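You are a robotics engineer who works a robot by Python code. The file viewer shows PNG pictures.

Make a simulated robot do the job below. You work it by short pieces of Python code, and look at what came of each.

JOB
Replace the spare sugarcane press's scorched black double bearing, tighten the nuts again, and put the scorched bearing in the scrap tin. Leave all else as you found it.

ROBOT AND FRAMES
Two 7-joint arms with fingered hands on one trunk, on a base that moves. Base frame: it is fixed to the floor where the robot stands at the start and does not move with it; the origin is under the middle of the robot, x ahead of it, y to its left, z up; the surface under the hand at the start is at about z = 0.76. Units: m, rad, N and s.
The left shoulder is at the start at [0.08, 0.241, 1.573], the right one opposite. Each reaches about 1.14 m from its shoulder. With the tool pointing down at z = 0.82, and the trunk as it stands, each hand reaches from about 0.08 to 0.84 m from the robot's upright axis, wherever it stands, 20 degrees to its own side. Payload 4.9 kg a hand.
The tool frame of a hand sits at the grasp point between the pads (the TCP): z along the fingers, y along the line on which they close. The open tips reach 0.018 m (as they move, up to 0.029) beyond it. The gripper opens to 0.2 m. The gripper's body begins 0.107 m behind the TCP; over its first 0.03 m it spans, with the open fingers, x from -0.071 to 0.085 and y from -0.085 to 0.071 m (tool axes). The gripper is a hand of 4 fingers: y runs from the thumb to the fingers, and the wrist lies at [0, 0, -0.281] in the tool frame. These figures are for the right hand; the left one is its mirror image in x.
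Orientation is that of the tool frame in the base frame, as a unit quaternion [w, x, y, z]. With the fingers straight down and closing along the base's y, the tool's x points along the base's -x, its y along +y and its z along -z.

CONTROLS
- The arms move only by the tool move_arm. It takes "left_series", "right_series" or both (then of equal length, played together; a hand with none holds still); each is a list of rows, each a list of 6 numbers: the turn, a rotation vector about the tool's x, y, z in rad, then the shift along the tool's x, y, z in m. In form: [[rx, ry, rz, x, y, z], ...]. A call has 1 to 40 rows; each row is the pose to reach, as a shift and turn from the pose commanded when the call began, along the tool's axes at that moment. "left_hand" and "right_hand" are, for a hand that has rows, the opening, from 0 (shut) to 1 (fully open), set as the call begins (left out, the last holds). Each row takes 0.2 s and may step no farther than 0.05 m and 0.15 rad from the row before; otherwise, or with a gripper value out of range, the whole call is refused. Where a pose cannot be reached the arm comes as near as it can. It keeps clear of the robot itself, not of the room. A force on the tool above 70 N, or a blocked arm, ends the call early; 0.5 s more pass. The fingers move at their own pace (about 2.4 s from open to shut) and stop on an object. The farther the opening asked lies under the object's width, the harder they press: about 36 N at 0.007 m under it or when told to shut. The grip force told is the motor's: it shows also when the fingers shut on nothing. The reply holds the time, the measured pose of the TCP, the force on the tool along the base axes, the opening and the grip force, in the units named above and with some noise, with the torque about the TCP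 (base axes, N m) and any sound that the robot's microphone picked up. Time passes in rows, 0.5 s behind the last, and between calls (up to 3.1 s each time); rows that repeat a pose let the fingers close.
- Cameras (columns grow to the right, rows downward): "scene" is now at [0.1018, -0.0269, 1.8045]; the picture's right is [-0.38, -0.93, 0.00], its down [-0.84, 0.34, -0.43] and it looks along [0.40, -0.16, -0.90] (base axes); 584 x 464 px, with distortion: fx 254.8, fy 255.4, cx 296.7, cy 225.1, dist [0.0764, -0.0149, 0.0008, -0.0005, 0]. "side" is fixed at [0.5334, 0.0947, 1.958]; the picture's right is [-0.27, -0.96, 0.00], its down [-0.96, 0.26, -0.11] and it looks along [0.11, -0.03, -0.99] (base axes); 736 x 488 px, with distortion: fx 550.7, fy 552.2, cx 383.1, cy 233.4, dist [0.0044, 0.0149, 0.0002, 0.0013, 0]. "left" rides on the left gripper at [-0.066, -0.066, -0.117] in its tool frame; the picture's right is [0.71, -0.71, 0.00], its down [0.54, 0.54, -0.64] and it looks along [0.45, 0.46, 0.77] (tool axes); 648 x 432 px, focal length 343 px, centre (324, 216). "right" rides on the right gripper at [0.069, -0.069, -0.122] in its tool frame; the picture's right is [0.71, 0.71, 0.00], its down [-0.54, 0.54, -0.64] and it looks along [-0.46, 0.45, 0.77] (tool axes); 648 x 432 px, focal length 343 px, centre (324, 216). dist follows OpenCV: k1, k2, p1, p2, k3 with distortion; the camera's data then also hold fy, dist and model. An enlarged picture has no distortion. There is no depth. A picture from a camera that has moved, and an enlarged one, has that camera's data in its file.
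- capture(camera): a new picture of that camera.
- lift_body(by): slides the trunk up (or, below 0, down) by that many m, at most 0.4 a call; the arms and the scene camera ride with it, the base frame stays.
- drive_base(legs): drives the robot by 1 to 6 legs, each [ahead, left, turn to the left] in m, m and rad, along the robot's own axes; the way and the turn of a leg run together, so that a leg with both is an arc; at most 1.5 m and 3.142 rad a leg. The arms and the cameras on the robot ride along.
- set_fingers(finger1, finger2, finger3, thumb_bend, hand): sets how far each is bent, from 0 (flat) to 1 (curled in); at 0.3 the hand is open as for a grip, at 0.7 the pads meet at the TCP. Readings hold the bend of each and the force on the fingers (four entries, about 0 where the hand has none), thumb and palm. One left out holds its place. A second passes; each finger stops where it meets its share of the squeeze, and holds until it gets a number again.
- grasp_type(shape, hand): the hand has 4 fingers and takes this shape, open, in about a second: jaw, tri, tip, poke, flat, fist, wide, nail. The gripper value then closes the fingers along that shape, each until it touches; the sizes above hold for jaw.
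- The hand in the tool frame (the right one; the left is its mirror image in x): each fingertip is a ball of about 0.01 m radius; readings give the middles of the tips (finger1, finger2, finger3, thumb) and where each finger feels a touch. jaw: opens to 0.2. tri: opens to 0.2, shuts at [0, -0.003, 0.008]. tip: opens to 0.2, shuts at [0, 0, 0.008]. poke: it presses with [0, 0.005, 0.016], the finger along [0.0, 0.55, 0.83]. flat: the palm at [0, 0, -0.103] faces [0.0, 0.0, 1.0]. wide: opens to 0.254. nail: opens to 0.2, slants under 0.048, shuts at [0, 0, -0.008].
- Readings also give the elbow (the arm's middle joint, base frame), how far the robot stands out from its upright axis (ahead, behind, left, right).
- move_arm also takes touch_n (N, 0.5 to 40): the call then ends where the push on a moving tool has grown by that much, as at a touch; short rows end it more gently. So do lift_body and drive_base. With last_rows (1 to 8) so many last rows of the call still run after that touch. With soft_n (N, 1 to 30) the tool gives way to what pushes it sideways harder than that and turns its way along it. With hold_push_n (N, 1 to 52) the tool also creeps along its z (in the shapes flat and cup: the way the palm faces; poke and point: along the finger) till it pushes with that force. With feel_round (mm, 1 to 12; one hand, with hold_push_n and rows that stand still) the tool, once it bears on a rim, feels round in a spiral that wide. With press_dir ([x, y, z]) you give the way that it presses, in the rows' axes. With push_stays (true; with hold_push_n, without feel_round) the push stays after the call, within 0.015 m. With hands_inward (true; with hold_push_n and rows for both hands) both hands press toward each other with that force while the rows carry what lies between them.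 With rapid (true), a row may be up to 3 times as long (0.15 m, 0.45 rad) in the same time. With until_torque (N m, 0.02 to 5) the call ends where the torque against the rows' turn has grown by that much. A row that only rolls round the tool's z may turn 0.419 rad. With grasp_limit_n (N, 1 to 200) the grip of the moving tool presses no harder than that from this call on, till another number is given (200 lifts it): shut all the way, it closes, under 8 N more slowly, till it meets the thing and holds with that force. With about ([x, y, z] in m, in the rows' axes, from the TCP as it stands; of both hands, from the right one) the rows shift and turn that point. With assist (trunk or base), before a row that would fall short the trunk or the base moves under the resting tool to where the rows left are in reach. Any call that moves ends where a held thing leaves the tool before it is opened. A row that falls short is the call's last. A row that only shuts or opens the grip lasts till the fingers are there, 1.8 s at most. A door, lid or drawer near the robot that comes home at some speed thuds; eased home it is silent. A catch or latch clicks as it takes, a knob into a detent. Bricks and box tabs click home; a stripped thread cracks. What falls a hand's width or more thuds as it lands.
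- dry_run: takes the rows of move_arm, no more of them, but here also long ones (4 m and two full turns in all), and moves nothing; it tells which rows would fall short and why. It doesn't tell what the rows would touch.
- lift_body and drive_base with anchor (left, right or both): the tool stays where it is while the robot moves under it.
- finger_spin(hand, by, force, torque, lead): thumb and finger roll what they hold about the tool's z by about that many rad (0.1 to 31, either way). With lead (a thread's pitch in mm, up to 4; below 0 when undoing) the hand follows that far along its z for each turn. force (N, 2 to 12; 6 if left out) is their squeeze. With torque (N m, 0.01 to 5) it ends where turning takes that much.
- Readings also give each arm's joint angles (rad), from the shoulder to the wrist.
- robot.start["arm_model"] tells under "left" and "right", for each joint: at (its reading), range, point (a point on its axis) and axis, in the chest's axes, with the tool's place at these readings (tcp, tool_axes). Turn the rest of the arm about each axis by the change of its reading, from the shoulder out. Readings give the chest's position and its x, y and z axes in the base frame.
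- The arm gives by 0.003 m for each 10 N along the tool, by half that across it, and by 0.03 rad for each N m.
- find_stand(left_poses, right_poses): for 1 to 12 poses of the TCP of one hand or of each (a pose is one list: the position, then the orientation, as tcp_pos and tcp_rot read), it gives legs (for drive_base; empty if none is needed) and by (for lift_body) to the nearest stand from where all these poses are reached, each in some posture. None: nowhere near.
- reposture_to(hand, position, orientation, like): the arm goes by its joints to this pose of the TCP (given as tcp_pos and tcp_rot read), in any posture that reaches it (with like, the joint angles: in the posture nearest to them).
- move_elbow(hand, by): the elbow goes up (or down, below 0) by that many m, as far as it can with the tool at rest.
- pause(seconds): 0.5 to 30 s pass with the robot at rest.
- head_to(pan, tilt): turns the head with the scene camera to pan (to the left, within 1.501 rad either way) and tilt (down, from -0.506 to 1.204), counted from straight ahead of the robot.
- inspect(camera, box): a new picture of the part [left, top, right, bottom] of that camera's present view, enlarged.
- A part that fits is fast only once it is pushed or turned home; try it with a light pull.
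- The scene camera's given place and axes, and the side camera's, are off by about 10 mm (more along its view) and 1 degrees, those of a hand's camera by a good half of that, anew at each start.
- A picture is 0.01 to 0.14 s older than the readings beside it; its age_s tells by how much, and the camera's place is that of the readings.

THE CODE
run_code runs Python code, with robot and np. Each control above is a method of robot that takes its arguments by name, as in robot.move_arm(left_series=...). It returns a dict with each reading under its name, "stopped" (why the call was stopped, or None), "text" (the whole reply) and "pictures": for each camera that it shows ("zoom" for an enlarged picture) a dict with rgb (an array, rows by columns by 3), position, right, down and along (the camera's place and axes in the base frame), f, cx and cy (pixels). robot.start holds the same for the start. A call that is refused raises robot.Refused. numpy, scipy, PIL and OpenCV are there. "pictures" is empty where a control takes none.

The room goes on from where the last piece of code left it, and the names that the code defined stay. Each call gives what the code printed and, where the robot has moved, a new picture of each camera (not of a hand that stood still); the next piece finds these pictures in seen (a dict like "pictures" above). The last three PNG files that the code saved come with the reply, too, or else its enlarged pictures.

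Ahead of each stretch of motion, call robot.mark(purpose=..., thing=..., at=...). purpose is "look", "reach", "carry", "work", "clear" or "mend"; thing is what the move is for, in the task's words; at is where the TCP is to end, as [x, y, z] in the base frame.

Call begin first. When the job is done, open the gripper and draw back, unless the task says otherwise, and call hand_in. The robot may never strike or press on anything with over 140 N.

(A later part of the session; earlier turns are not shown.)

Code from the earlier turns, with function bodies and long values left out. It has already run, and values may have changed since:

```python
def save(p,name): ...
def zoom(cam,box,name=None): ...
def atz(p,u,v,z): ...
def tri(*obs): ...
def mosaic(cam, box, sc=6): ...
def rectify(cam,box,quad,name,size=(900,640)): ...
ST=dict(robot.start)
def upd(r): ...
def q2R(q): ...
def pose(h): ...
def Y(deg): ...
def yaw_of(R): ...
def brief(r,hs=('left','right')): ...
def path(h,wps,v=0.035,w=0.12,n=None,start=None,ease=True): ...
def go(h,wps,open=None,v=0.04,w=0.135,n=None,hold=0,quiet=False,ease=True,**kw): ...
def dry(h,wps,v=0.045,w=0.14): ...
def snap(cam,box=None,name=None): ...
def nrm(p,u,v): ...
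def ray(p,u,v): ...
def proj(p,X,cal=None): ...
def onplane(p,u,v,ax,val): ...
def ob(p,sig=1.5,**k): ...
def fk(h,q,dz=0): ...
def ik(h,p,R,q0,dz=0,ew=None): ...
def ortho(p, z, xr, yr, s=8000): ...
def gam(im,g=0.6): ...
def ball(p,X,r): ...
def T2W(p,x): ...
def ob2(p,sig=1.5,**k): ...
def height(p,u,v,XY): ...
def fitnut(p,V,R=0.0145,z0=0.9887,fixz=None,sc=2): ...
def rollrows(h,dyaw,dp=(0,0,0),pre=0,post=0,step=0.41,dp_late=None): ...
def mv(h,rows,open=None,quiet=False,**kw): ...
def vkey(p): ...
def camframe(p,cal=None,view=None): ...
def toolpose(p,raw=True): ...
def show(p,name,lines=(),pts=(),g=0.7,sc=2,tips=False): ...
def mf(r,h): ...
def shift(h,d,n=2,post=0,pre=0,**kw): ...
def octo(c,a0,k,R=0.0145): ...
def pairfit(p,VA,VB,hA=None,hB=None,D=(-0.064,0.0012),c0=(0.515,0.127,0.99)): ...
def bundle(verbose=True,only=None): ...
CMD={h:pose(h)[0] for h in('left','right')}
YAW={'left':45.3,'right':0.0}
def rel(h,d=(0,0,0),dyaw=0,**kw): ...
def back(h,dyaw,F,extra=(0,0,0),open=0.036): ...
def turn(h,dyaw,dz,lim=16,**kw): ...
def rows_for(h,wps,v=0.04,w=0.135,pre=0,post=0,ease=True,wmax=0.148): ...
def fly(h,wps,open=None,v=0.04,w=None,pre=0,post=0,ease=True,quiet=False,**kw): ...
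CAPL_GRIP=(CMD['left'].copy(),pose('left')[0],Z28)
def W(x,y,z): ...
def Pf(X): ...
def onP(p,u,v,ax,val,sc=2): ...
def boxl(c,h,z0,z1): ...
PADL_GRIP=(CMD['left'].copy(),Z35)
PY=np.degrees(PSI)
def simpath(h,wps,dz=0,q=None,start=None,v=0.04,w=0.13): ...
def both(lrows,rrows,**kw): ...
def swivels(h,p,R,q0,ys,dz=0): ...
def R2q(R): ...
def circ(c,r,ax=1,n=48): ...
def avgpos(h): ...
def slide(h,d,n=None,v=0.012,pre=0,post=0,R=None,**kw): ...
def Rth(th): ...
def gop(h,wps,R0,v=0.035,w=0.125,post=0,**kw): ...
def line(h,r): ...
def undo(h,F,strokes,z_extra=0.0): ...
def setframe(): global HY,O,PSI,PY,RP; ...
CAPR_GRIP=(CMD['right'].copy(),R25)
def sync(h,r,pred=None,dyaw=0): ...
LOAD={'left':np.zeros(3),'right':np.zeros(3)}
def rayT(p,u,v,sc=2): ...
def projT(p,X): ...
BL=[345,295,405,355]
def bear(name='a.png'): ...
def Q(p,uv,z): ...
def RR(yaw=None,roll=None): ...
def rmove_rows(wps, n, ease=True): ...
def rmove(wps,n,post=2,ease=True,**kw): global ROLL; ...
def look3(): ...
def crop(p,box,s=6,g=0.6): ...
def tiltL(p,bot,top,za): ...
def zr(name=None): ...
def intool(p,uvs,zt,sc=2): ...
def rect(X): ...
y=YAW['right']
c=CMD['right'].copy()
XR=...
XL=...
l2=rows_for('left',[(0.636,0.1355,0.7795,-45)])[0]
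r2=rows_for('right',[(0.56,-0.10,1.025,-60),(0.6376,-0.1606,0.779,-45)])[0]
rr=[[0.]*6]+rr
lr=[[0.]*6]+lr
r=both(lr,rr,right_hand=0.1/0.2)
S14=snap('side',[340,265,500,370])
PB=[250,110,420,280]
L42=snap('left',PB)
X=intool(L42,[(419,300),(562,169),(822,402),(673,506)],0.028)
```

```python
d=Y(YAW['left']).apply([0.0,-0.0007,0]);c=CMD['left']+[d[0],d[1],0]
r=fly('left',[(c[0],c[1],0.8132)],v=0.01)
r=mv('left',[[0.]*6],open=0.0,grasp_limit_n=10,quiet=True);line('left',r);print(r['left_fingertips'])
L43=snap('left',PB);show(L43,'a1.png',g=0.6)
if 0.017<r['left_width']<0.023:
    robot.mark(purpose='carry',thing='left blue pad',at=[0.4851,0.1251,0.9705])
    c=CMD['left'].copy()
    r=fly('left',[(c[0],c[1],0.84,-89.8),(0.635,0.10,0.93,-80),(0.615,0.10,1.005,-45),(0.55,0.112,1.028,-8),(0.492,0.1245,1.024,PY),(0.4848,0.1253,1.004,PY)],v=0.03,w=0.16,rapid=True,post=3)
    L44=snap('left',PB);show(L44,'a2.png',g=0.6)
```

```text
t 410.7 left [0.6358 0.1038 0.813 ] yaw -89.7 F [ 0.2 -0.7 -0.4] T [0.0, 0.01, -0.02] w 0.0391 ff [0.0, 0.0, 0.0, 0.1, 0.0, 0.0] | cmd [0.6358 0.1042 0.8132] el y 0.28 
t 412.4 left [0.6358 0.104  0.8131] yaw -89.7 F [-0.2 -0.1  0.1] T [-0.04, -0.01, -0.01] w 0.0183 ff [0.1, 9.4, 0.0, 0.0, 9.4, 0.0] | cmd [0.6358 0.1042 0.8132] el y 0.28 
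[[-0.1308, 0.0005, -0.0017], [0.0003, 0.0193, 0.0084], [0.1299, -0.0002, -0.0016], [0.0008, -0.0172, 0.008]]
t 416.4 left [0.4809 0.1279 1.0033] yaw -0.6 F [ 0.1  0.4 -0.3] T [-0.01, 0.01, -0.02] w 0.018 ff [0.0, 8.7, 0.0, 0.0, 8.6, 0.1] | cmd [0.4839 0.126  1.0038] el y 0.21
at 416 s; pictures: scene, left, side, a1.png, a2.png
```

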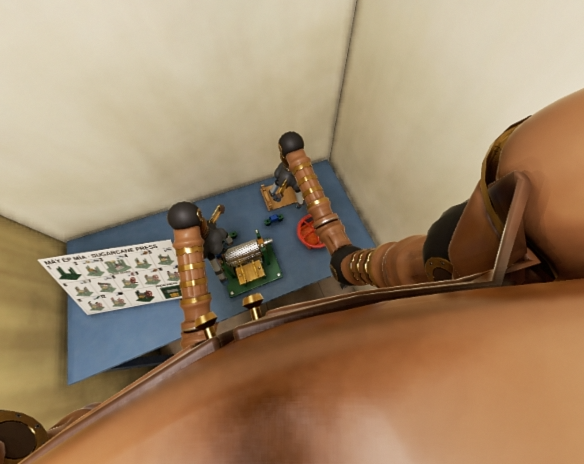

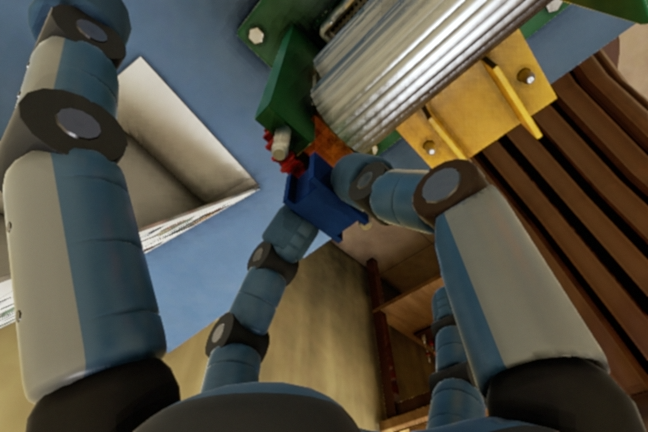

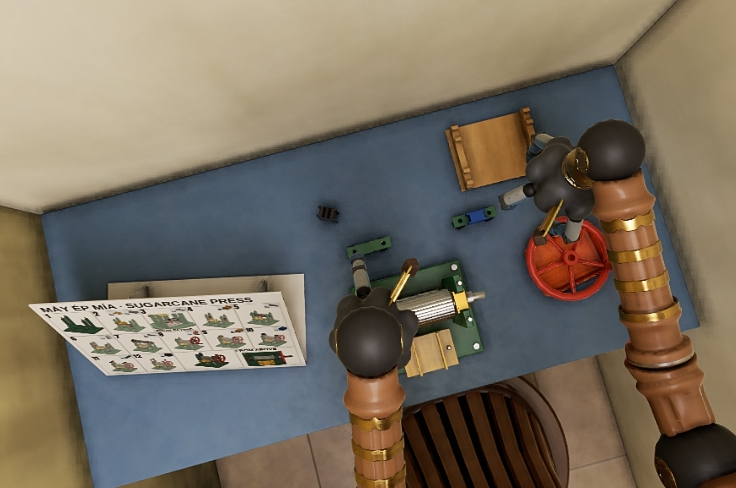

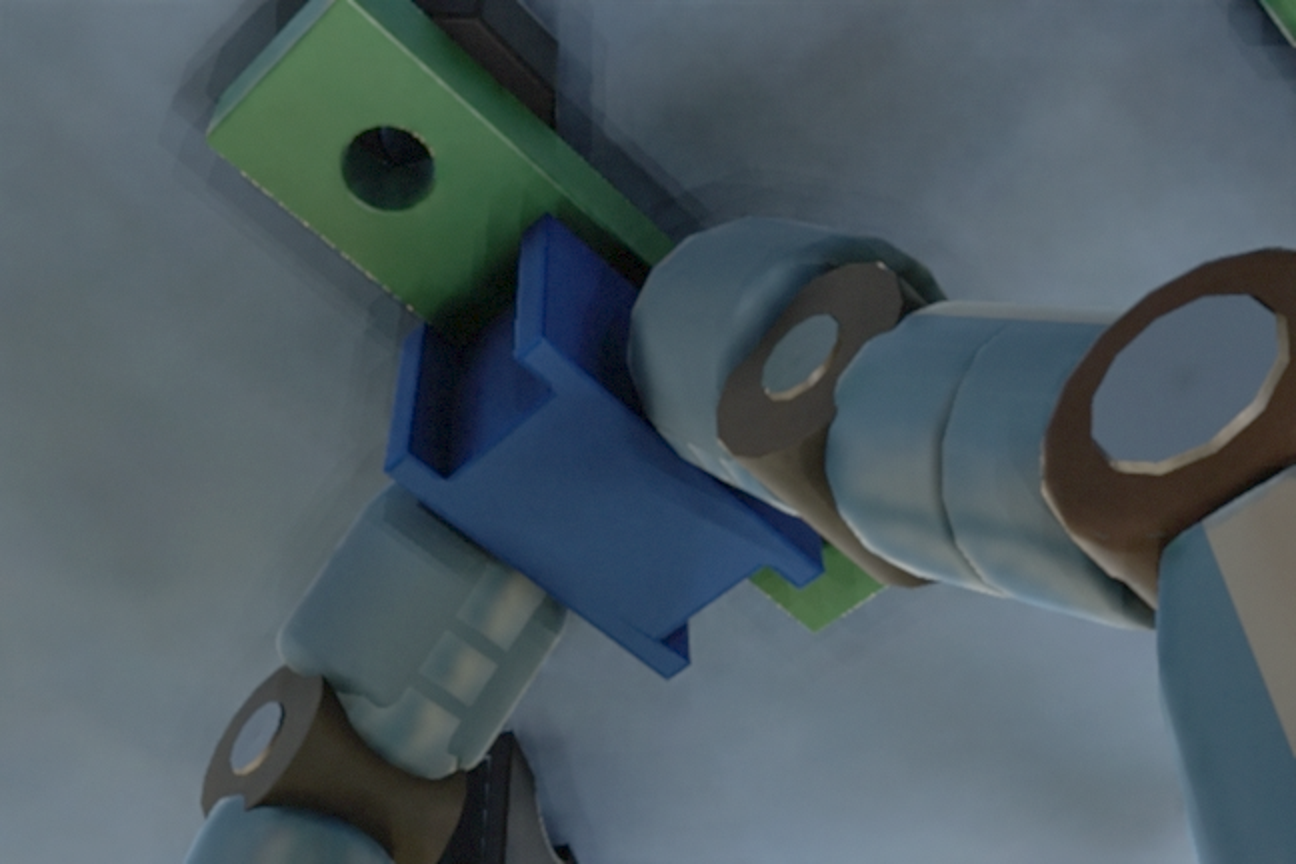

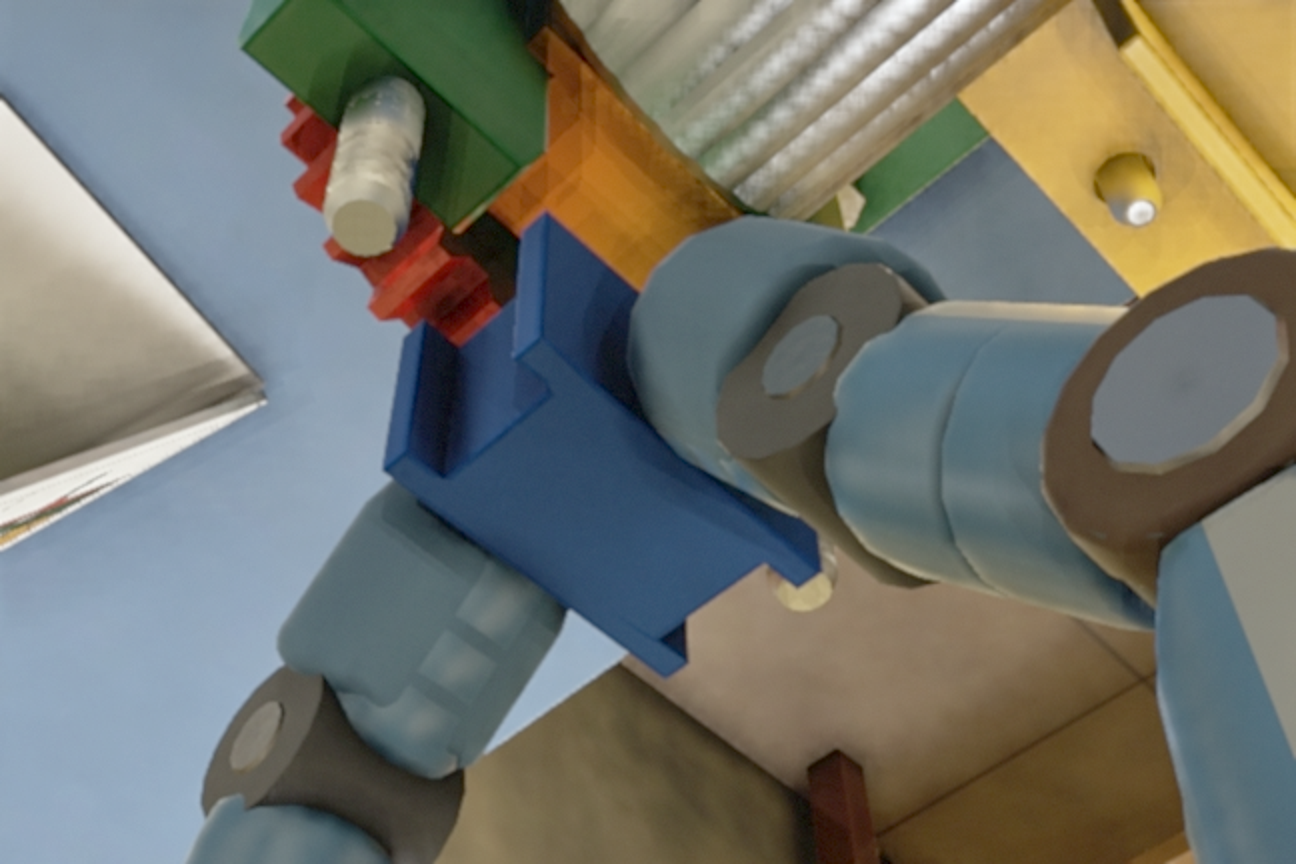

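```python
from scipy.optimize import brentq
def studs(p,uv,D=0.0636):
    zt=brentq(lambda z:np.linalg.norm(np.diff(intool(p,uv,z),axis=0))-D,-0.06,0.15);X=intool(p,uv,zt);e=X[1]-X[0]
    return X.mean(0),np.degrees(np.arctan2(e[1],e[0]))
def fitrect(p,uv,L=0.0396):
    def ln(z): X=intool(p,uv,z);return np.linalg.norm((X[2]-X[1]+X[3]-X[0])/2)-L
    return rect(intool(p,uv,brentq(ln,-0.06,0.15)))
print('now',studs(L44,[(362,228),(803,590)]),(intool(L44,[(362,228),(803,590)],0.0125)*1000).round(1))
pc=[(385,469),(540,338),(820,568),(668,678)]
print(fitrect(L44,pc),rect(intool(L44,pc,0.003)))
print('bottom',(intool(L44,[(547,212),(423,322)],0.0255)*1000).round(1),'post',(intool(L44,[(241,49),(454,233)],0.0345)*1000).round(1))
print(avgpos('left'),CMD['left'])
```

```text
now (array([-0.0018, -0.0002,  0.0125]), np.float64(0.0792018811369652)) [[-33.6  -0.2  12.5]
 [ 30.   -0.1  12.5]]
('c', array([1.8, 2.4, 2.5]), 'len', np.float64(39.6), 'wid', np.float64(21.5), 'ang', np.float64(-0.2)) ('c', array([2.2, 2.7, 3. ]), 'len', np.float64(39.8), 'wid', np.float64(21.6), 'ang', np.float64(-0.2))
bottom [[-17.7  -8.2  25.5]
 [-17.7  10.6  25.5]] post [[-48.5   4.3  34.5]
 [-19.4   4.6  34.5]]
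[0.4819 0.1277 1.0032] [0.4839 0.126  1.0038]
at 416 s; pictures: none, as the robot has not moved
```

```python
L45=snap('left',PB);show(L45,'a2.png',g=0.6)
print(toolpose(L44)[0],toolpose(L45)[0],ST['left_tcp_pos'])
```

```text
[0.4828 0.1274 1.0031] [0.4828 0.1274 1.0031] [0.4809, 0.1279, 1.0033]
at 416 s; pictures: a2.png
```

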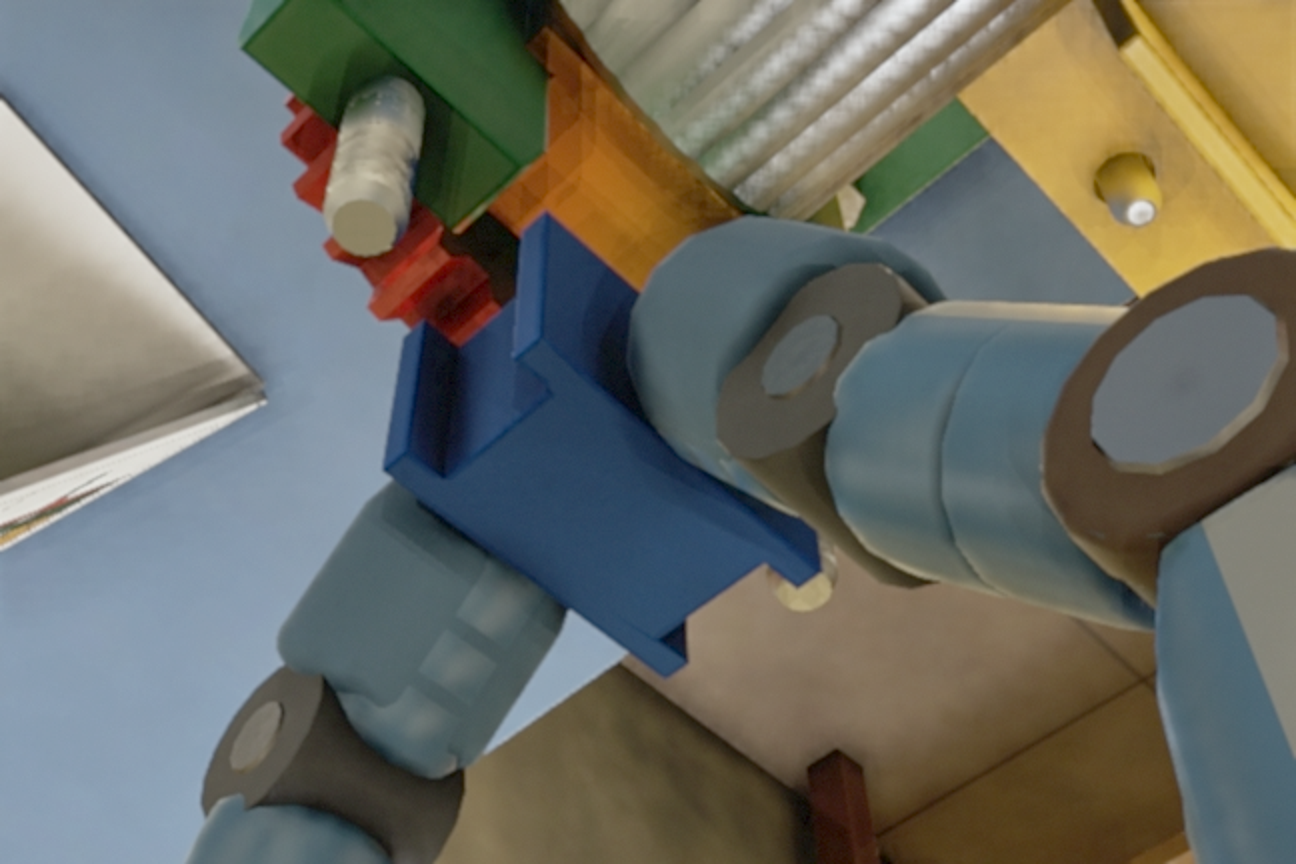

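```python
def insert(h,dxy,zend,slow=0.012,v=0.0045,touch=4,hold=2,dyaw=0,dz0=-0.001,**kw):
    c=CMD[h]+np.array([dxy[0],dxy[1],dz0]);Ry=Y(YAW[h]);rows=[]
    zs=np.r_[[c[2]]*hold,np.arange(c[2]-0.002,c[2]-slow,-0.002)];zs=zs[zs>zend]
    zs=np.r_[zs,np.arange(zs[-1]-v,zend,-v),zend]
    for zz in zs: rows.append([0,0,float(-np.radians(dyaw)),*map(float,Ry.inv().apply(np.r_[c[:2],zz]-CMD[h]))])
    r=mv(h,rows,quiet=True,touch_n=touch,**kw);sync(h,r,np.r_[c[:2],zend],dyaw);line(h,r);return r
r=insert('left',(0.0027,-0.0025),0.965)
L46=snap('left',PB);show(L46,'a2.png',g=0.6);print(r['left_fingertips'],r.get('left_touch'))
```

```text
t 419.6 left [0.4874 0.1247 0.9721] yaw -0.6 F [-1.5  0.3 -1. ] T [0.02, -0.02, 0.01] w 0.0187 ff [0.0, 9.8, 0.0, 0.0, 9.8, 0.1] | cmd [0.4872 0.1236 0.9722] el y 0.21 STOP stopped in row 14 (left hand): the force on the tool changed by as much as was asked; the 
[[-0.1161, -0.0005, 0.0059], [-0.0009, 0.0195, 0.0073], [0.1154, 0.0003, 0.0076], [0.0001, -0.0161, 0.0079]] [None, [0.0003, 0.0134, 0.0075], None, [0.0001, -0.0089, 0.0087]]
at 420 s; pictures: scene, left, side, a2.png
```

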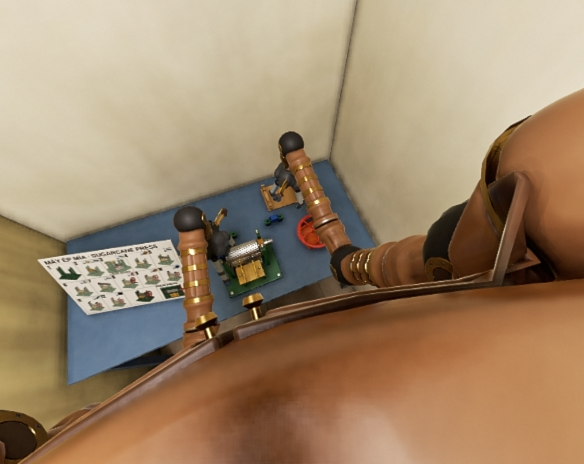

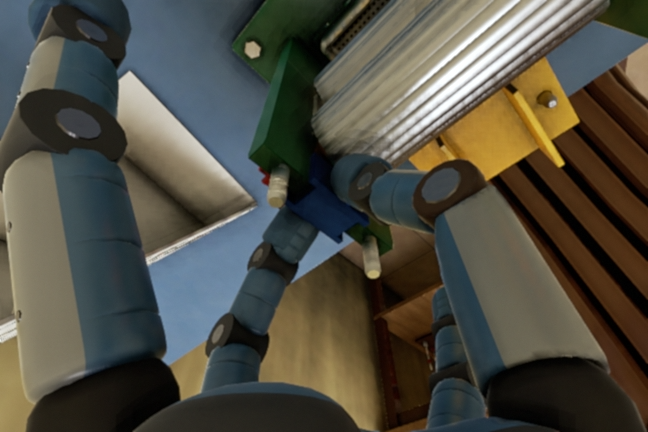

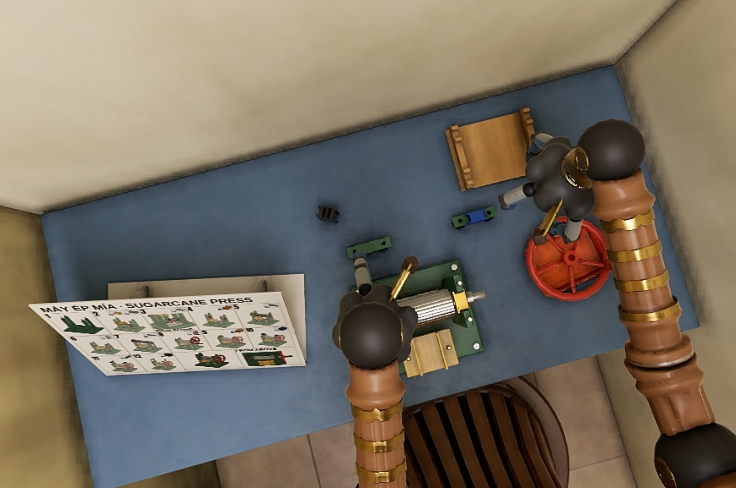

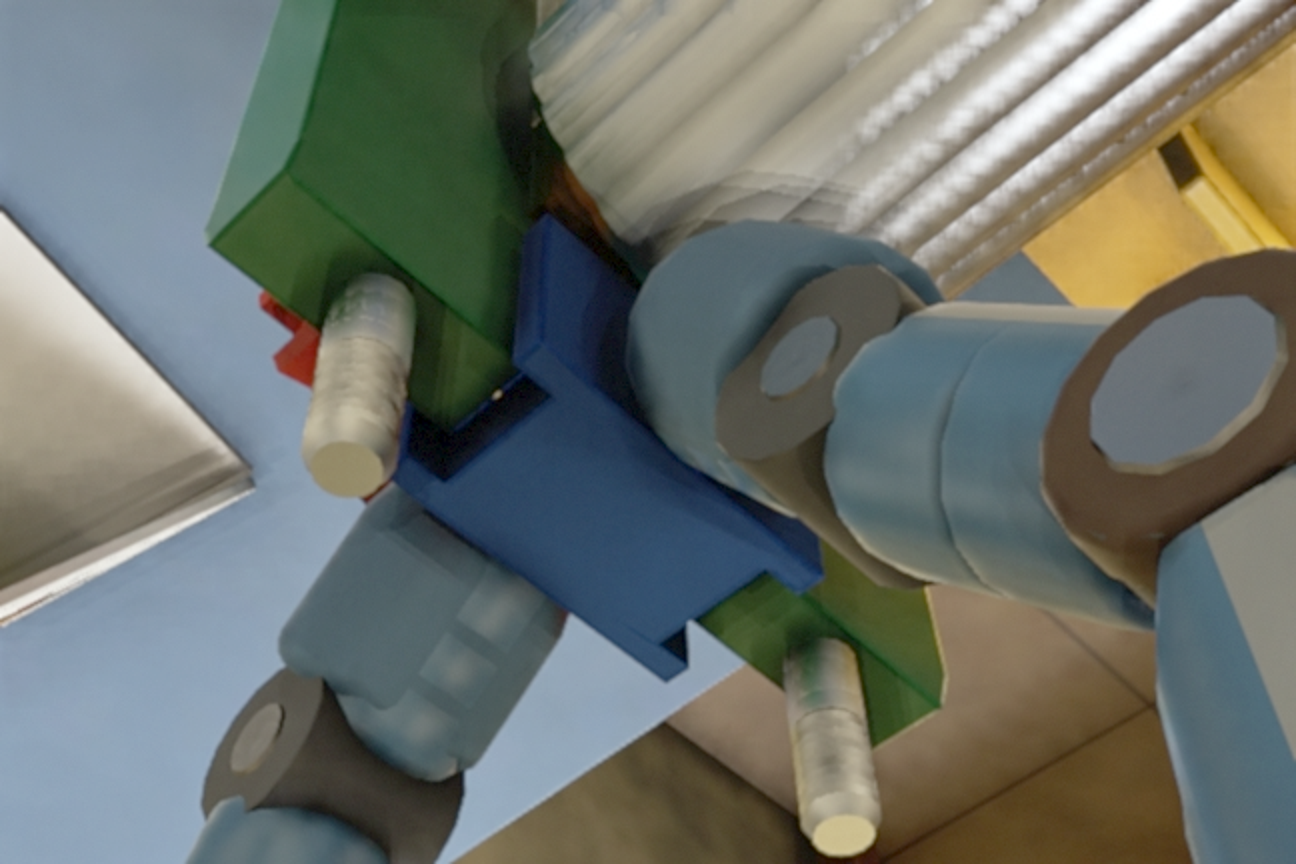

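```python
robot.mark(purpose='reach',thing='left green cap',at=[0.6347,0.1032,0.79])
c=CMD['left'].copy()
r=fly('left',[(c[0],c[1],1.0,PY),(c[0]+0.03,c[1]-0.003,1.022,-3),(0.60,0.104,1.01,-38),(0.633,0.102,0.92,-82),(0.635,0.1034,0.85,-89.8),(0.635,0.1034,0.813,-89.8)],open=0.04,pre=2,v=0.03,w=0.16,rapid=True,post=2)
L47=snap('left',[230,60,450,290]);show(L47,'a1.png',g=0.6)
S15=snap('side',BL);show(S15,'a2.png',g=0.8)
show(CAPL_GRIP[1],'a3.png',g=0.6);print(CAPL_GRIP[0])
```

```text
t 424.9 left [0.6347 0.1018 0.8124] yaw -89.9 F [ 0.5 -0.  -0.2] T [0.02, 0.01, -0.02] w 0.0398 ff [0.0, 0.0, 0.1, 0.0, 0.1, 0.0] | cmd [0.6346 0.1028 0.813 ] el y 0.28 
Traceback (most recent call last):
  File "code133", line 6, in <module>
    show(CAPL_GRIP[1],'a3.png',g=0.6);print(CAPL_GRIP[0])
    ~~~~^^^^^^^^^^^^^^^^^^^^^^^^^^^^^
  File "code30", line 3, in show
    im=Image.fromarray(gam(np.asarray(p['rgb']),g));im=im.resize((im.width*sc,im.height*sc),Image.BICUBIC);d=ImageDraw.Draw(im)
                                      ~^^^^^^^
IndexError: only integers, slices (`:`), ellipsis (`...`), numpy.newaxis (`None`) and integer or boolean arrays are valid indices
at 425 s; pictures: scene, left, side, a1.png, a2.png
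```

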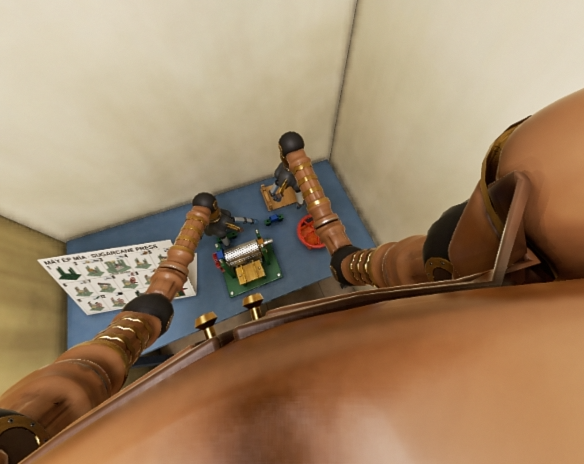

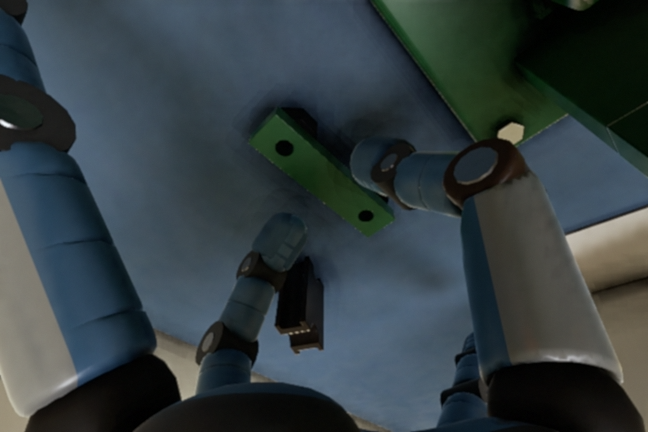

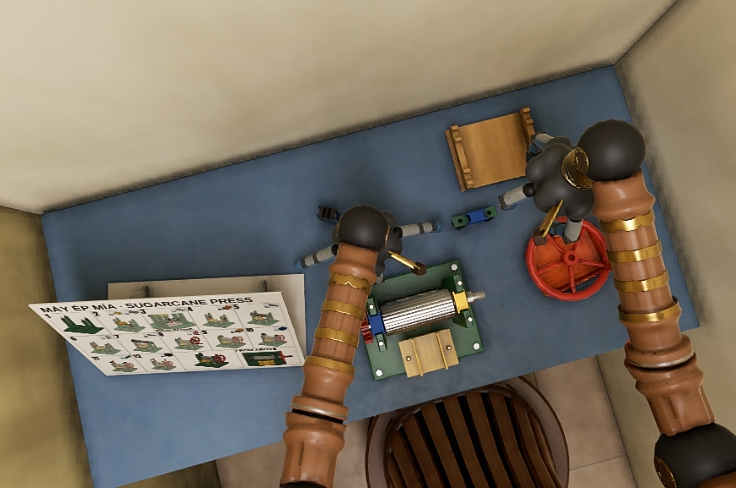

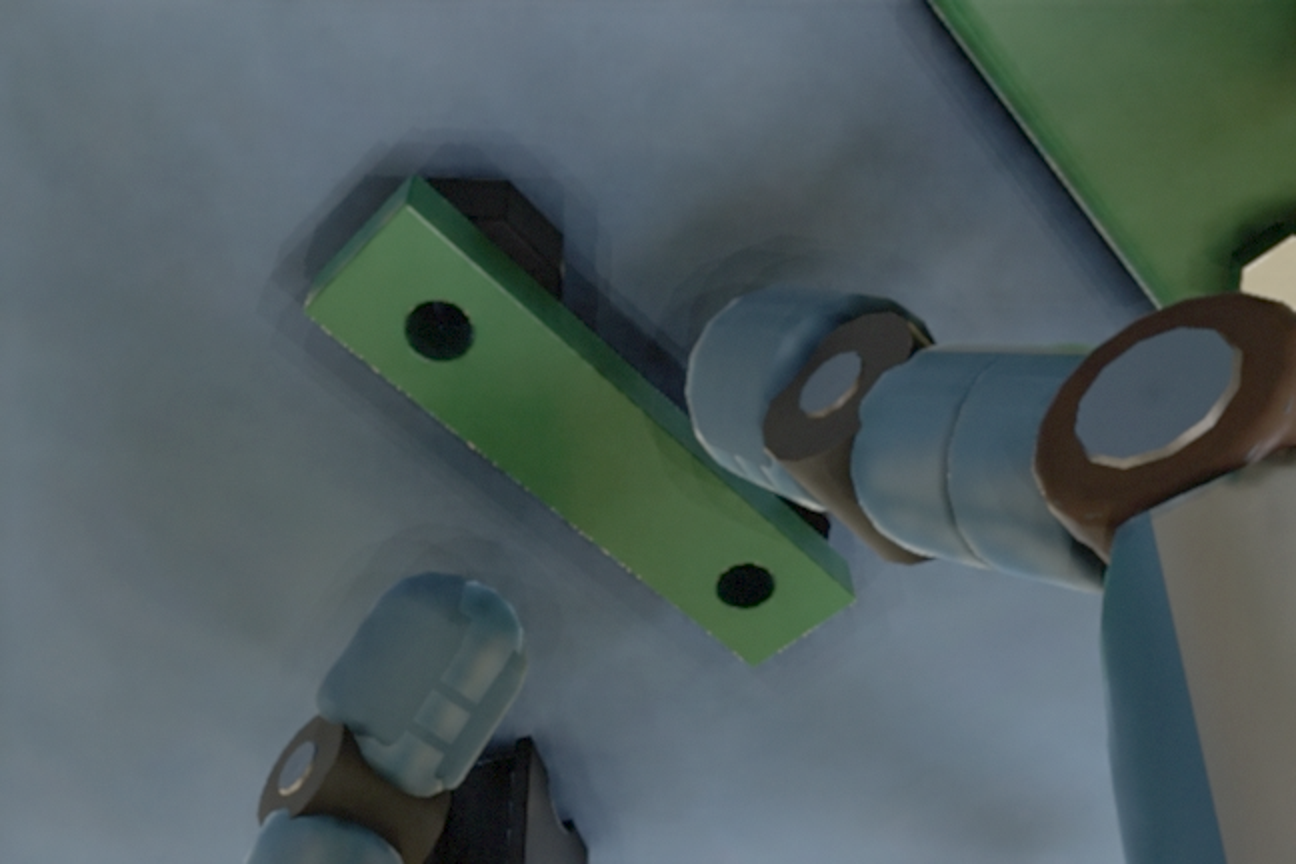

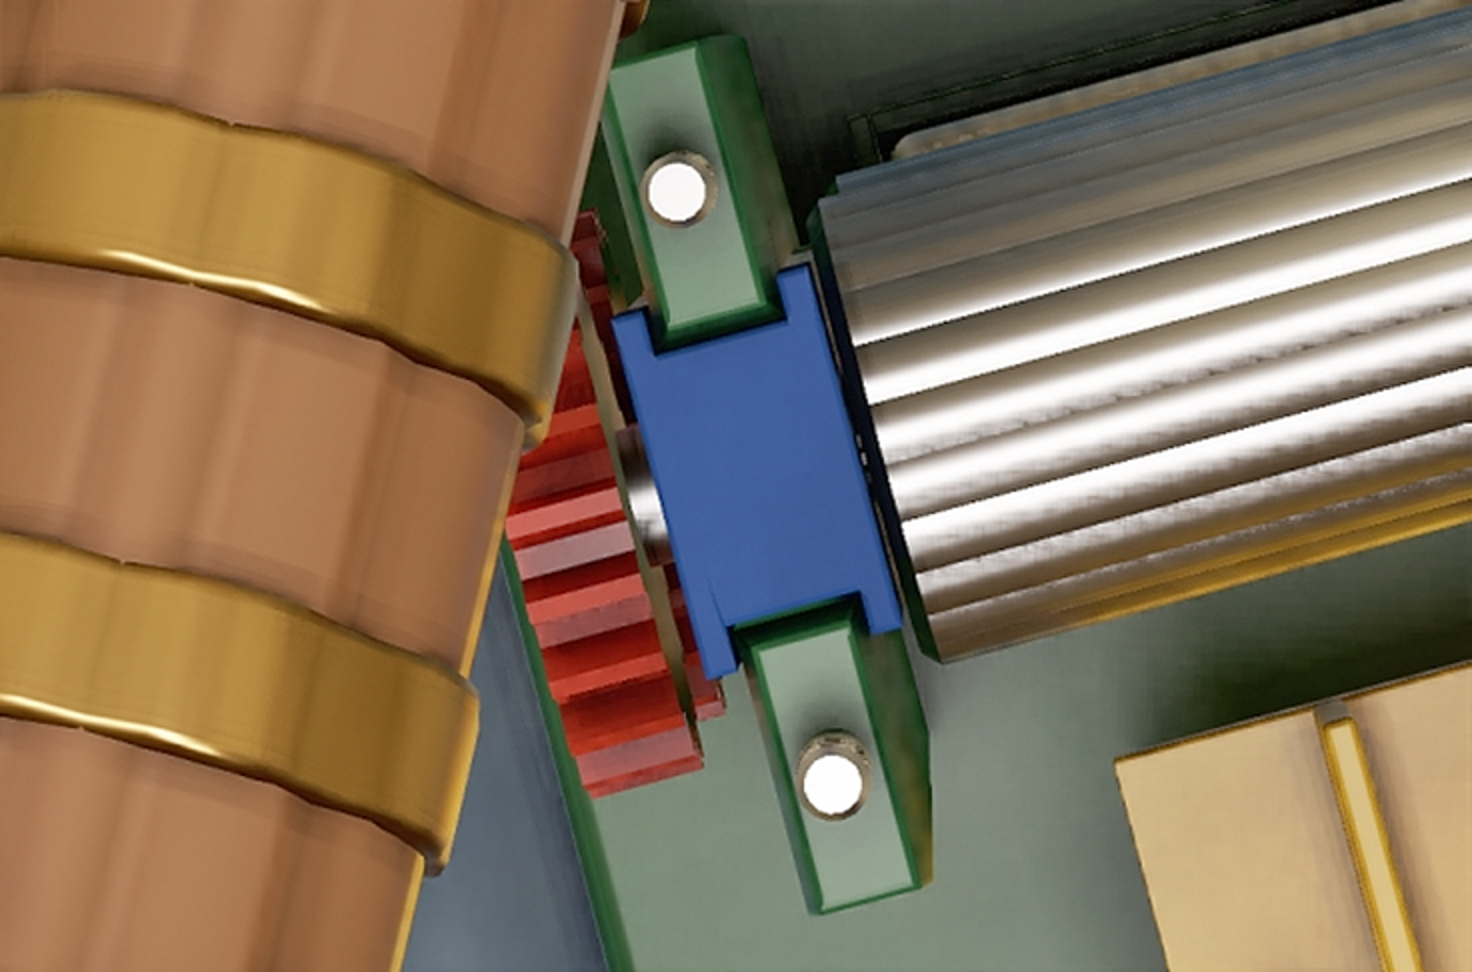

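```python
print(studs(L47,[(439,331),(746,586)]),fitrect(L47,[(304,311),(408,206),(856,600),(756,667)],0.092))
print(CAPL_GRIP,type(CAPR_GRIP),[type(x) for x in CAPR_GRIP],avgpos('left'),CMD['left'])
```

```text
(array([0.0014, 0.0009, 0.0245]), np.float64(-0.3106373907376205)) ('c', array([ 0.9,  0.2, 23.3]), 'len', np.float64(92.0), 'wid', np.float64(20.8), 'ang', np.float64(-0.3))
(array([0.4848, 0.1262, 0.9813]), array([0.4844, 0.1271, 0.9809]), {'position': array([0.5483, 0.0603, 1.0979]), 'right': array([-0.7165, -0.6976,  0.0019]), 'down': array([-0.5362,  0.5524,  0.6383]), 'along': array([-0.4463,  0.4563, -0.7698]), 'f': 925.7, 'cx': 280.8, 'cy': 232.2, 'age_s': 0.048, 'rgb': array([[[ 87, 108, 128],
        [ 87, 109, 129],
        [ 88, 109, 129],
        ...,
        [169, 120,  46],
        [169, 121,  48],
        [168, 122,  49]],

       [[ 88, 109, 130],
        [ 88, 109, 130],
        [ 88, 109, 130],
        ...,
        [169, 120,  44],
        [172, 124,  48],
        [172, 124,  48]],

       [[ 89, 109, 131],
        [ 88, 108, 130],
        [ 88, 108, 130],
        ...,
        [170, 121,  42],
        [172, 123,  45],
        [171, 122,  44]],

       ...,

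       [[103, 126, 150],
        [102, 126, 149],
        [102, 126, 149],
        ...,
        [ 44,  57,  63],
        [ 44,  58,  63],
        [ 44,  58,  64]],

       [[104, 127, 150],
        [104, 127, 150],
        [104, 128, 151],
        ...,
        [ 44,  57,  63],
        [ 44,  58,  64],
        [ 43,  58,  64]],

       [[101, 123, 147],
        [103, 126, 150],
        [104, 127, 151],
        ...,
        [ 44,  58,  64],
        [ 42,  57,  63],
        [ 43,  59,  65]]], shape=(432, 648, 3), dtype=uint8), 'cam': 'left', 'tcp': (array([0.4844, 0.1271, 0.9809]), Rotation.from_matrix(array([[-0.9999,  0.012 ,  0.002 ],
                            [ 0.012 ,  0.9999, -0.004 ],
                            [-0.002 , -0.004 , -1.    ]]))), 'tips': array([[-0.1283,  0.0004,  0.0008],
       [ 0.0003,  0.0179,  0.0085],
       [ 0.1263, -0.0002,  0.0016],
       [-0.0005, -0.0187,  0.0078]]), 'id': 48, '_M': array([[-0.7165, -0.5362, -0.4463],
       [-0.6976,  0.5524,  0.4563],
       [ 0.0019,  0.6383, -0.7698]])}) <class 'tuple'> [<class 'numpy.ndarray'>, <class 'dict'>] [0.6337 0.1015 0.8131] [0.6346 0.1028 0.813 ]
at 425 s; pictures: none, as the robot has not moved
```

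```python
d=Y(YAW['left']).apply([0.001,0.0004,0]);c=CMD['left']+[d[0],d[1],0]
r=fly('left',[(c[0],c[1],0.7905,YAW['left']+0.3)],v=0.01)
r=mv('left',[[0.]*6],open=0.0,grasp_limit_n=10,quiet=True);line('left',r);print(r['left_fingertips'])
CB=[230,90,450,320]
L48=snap('left',CB);show(L48,'a1.png',g=0.6)
if 0.017<r['left_width']<0.024:
    robot.mark(purpose='carry',thing='left green cap',at=[0.4848,0.1255,0.981])
    c=CMD['left'].copy()
    r=fly('left',[(c[0],c[1],0.82,-89.6),(0.635,0.10,0.93,-80),(0.615,0.10,1.005,-45),(0.55,0.112,1.026,-8),(0.495,0.1235,1.022,PY),(0.4855,0.1248,1.010,PY)],v=0.03,w=0.16,rapid=True,post=3)
    L49=snap('left',CB);show(L49,'a2.png',g=0.6)
```

```text
t 426.0 left [0.6359 0.103  0.7916] yaw -89.7 F [-0.4 -0.2 -0.1] T [0.01, -0.02, 0.04] w 0.0398 ff [0.1, 0.0, 0.0, 0.0, 0.1, 0.0] | cmd [0.635  0.1033 0.7908] el y 0.27 
t 427.7 left [0.6358 0.103  0.7913] yaw -89.7 F [ 0.  -0.1  0.1] T [-0.02, 0.0, -0.01] w 0.0184 ff [0.0, 8.8, 0.0, 0.0, 8.7, 0.0] | cmd [0.635  0.1033 0.7908] el y 0.27 
[[-0.1282, -0.0007, 0.0013], [-0.0002, 0.0186, 0.0081], [0.1359, 0.0004, -0.0041], [-0.0002, -0.0181, 0.0086]]
t 431.8 left [0.4857 0.1277 1.0088] yaw -0.6 F [-0.   0.  -1.5] T [0.01, -0.01, 0.0] w 0.0182 ff [0.1, 8.8, 0.0, 0.0, 8.7, 0.0] | cmd [0.4856 0.1252 1.0097] el y 0.22
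at 432 s; pictures: scene, left, side, a1.png, a2.png
```

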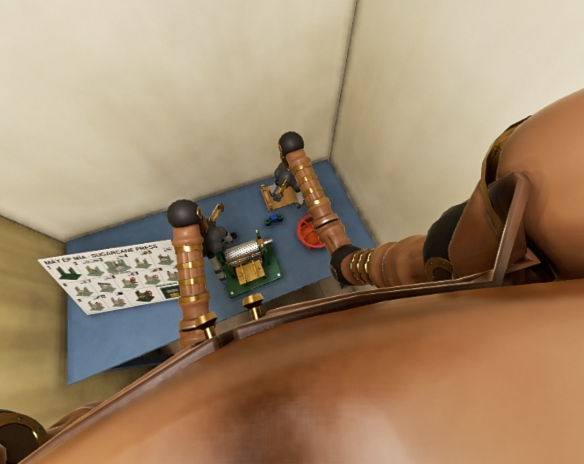

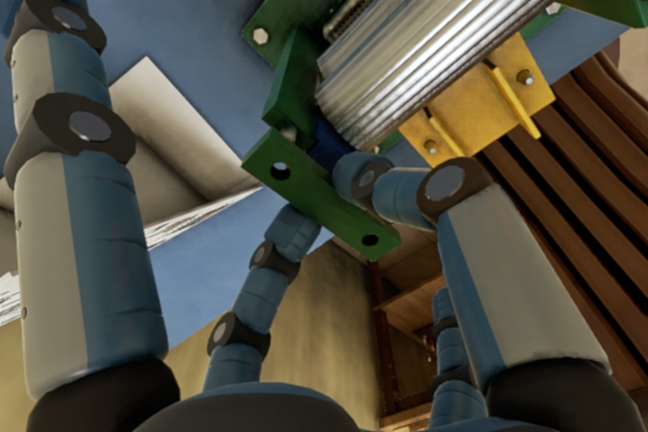

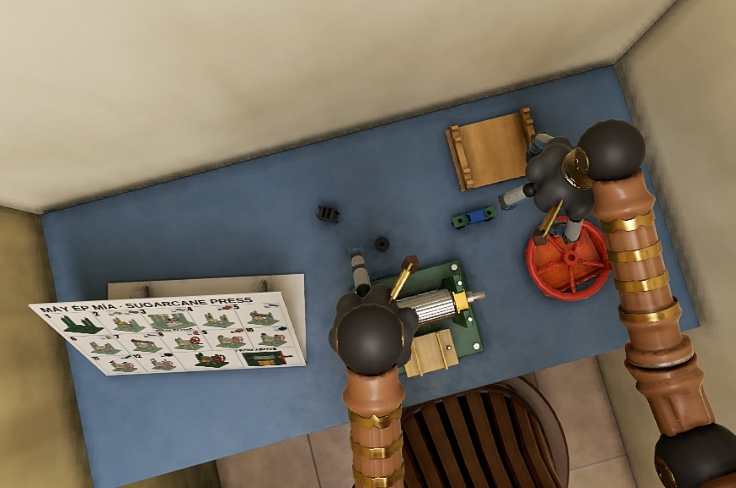

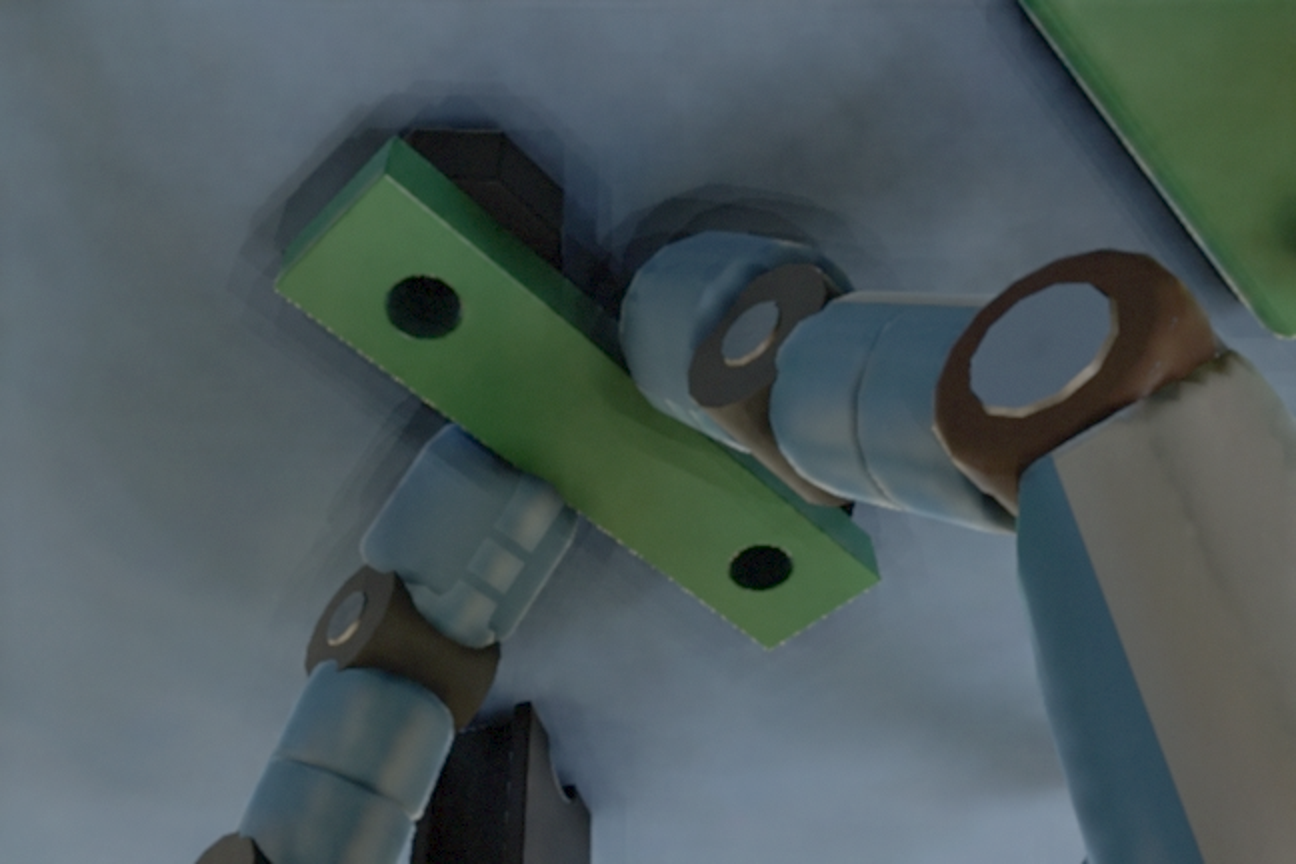

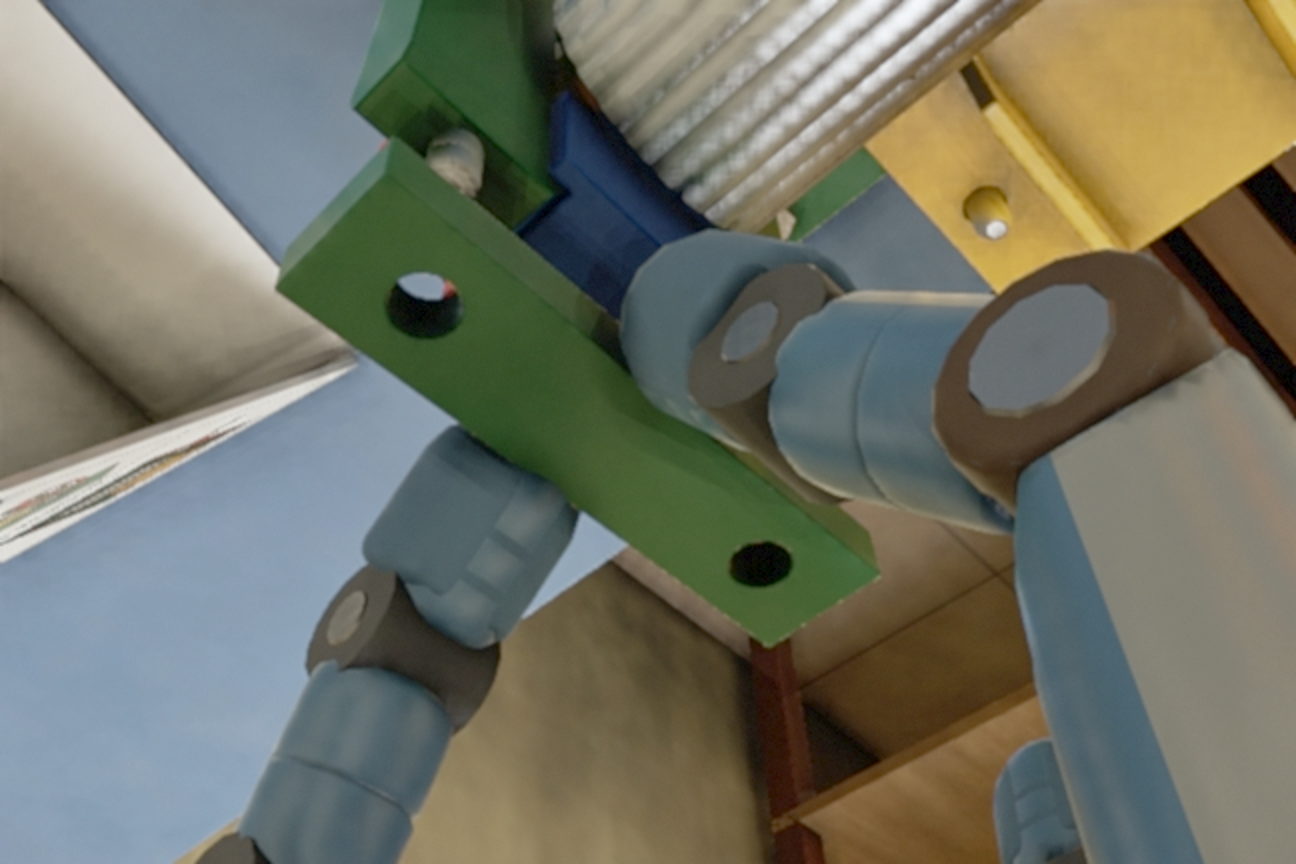

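```python
print(studs(L49,[(425,305),(761,564)]),(intool(L49,[(425,305),(761,564)],0.004)*1000).round(1))
for zT in (1.008,1.009,1.010,1.011):
    a=intool(L49,[(352,107)],zT-.969)[0]*1000+[14.9,-4.5,0];b=intool(L49,[(995,229)],zT-.905)[0]*1000-[105.5,-39.7,0]
    print(zT,a.round(1),b.round(1))
print('L44 check',intool(L44,[(1140,212)],1.0035-.905)[0]*1000-[105.5,-39.7,0],avgpos('left'),CMD['left'])
```

```text
(array([0.002 , 0.0012, 0.0047]), np.float64(-0.8639391148292692)) [[-30.1   1.3   4. ]
 [ 33.2   0.4   4. ]]
1.008 [-30.9  -0.9  39. ] [-30.5  -0.1 103. ]
1.009 [-30.7  -0.5  40. ] [-29.8  -0.  104. ]
1.01 [-30.6  -0.   41. ] [-29.2   0.1 105. ]
1.011 [-30.4   0.5  42. ] [-28.5   0.3 106. ]
L44 check [-33.1795  -0.1491  98.5   ] [0.4858 0.1261 1.0089] [0.4856 0.1252 1.0097]
at 432 s; pictures: none, as the robot has not moved
```

```python
r=insert('left',(0.0009,-0.0012),0.977,slow=0.014,dyaw=-0.9,touch=4)
L50=snap('left',CB);show(L50,'a2.png',g=0.6);print(r['left_fingertips'],r.get('left_touch'))
```

```text
t 435.1 left [0.4867 0.1238 0.98  ] yaw -1.4 F [0.2 3.  0.3] T [0.04, 0.01, 0.03] w 0.0189 ff [0.0, 10.4, 0.0, 0.0, 8.3, 0.0] | cmd [0.487  0.1232 0.9801] el y 0.22 STOP stopped in row 13 (left hand): the force on the tool changed by as much as was asked; the 
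[[-0.1288, -0.0007, 0.0001], [-0.0002, 0.0186, 0.0081], [0.1161, 0.0003, 0.0054], [-0.0006, -0.0168, 0.0081]] [None, [0.0009, 0.0123, 0.0089], None, [0.0004, -0.0099, 0.0078]]
at 435 s; pictures: scene, left, side, a2.png
```

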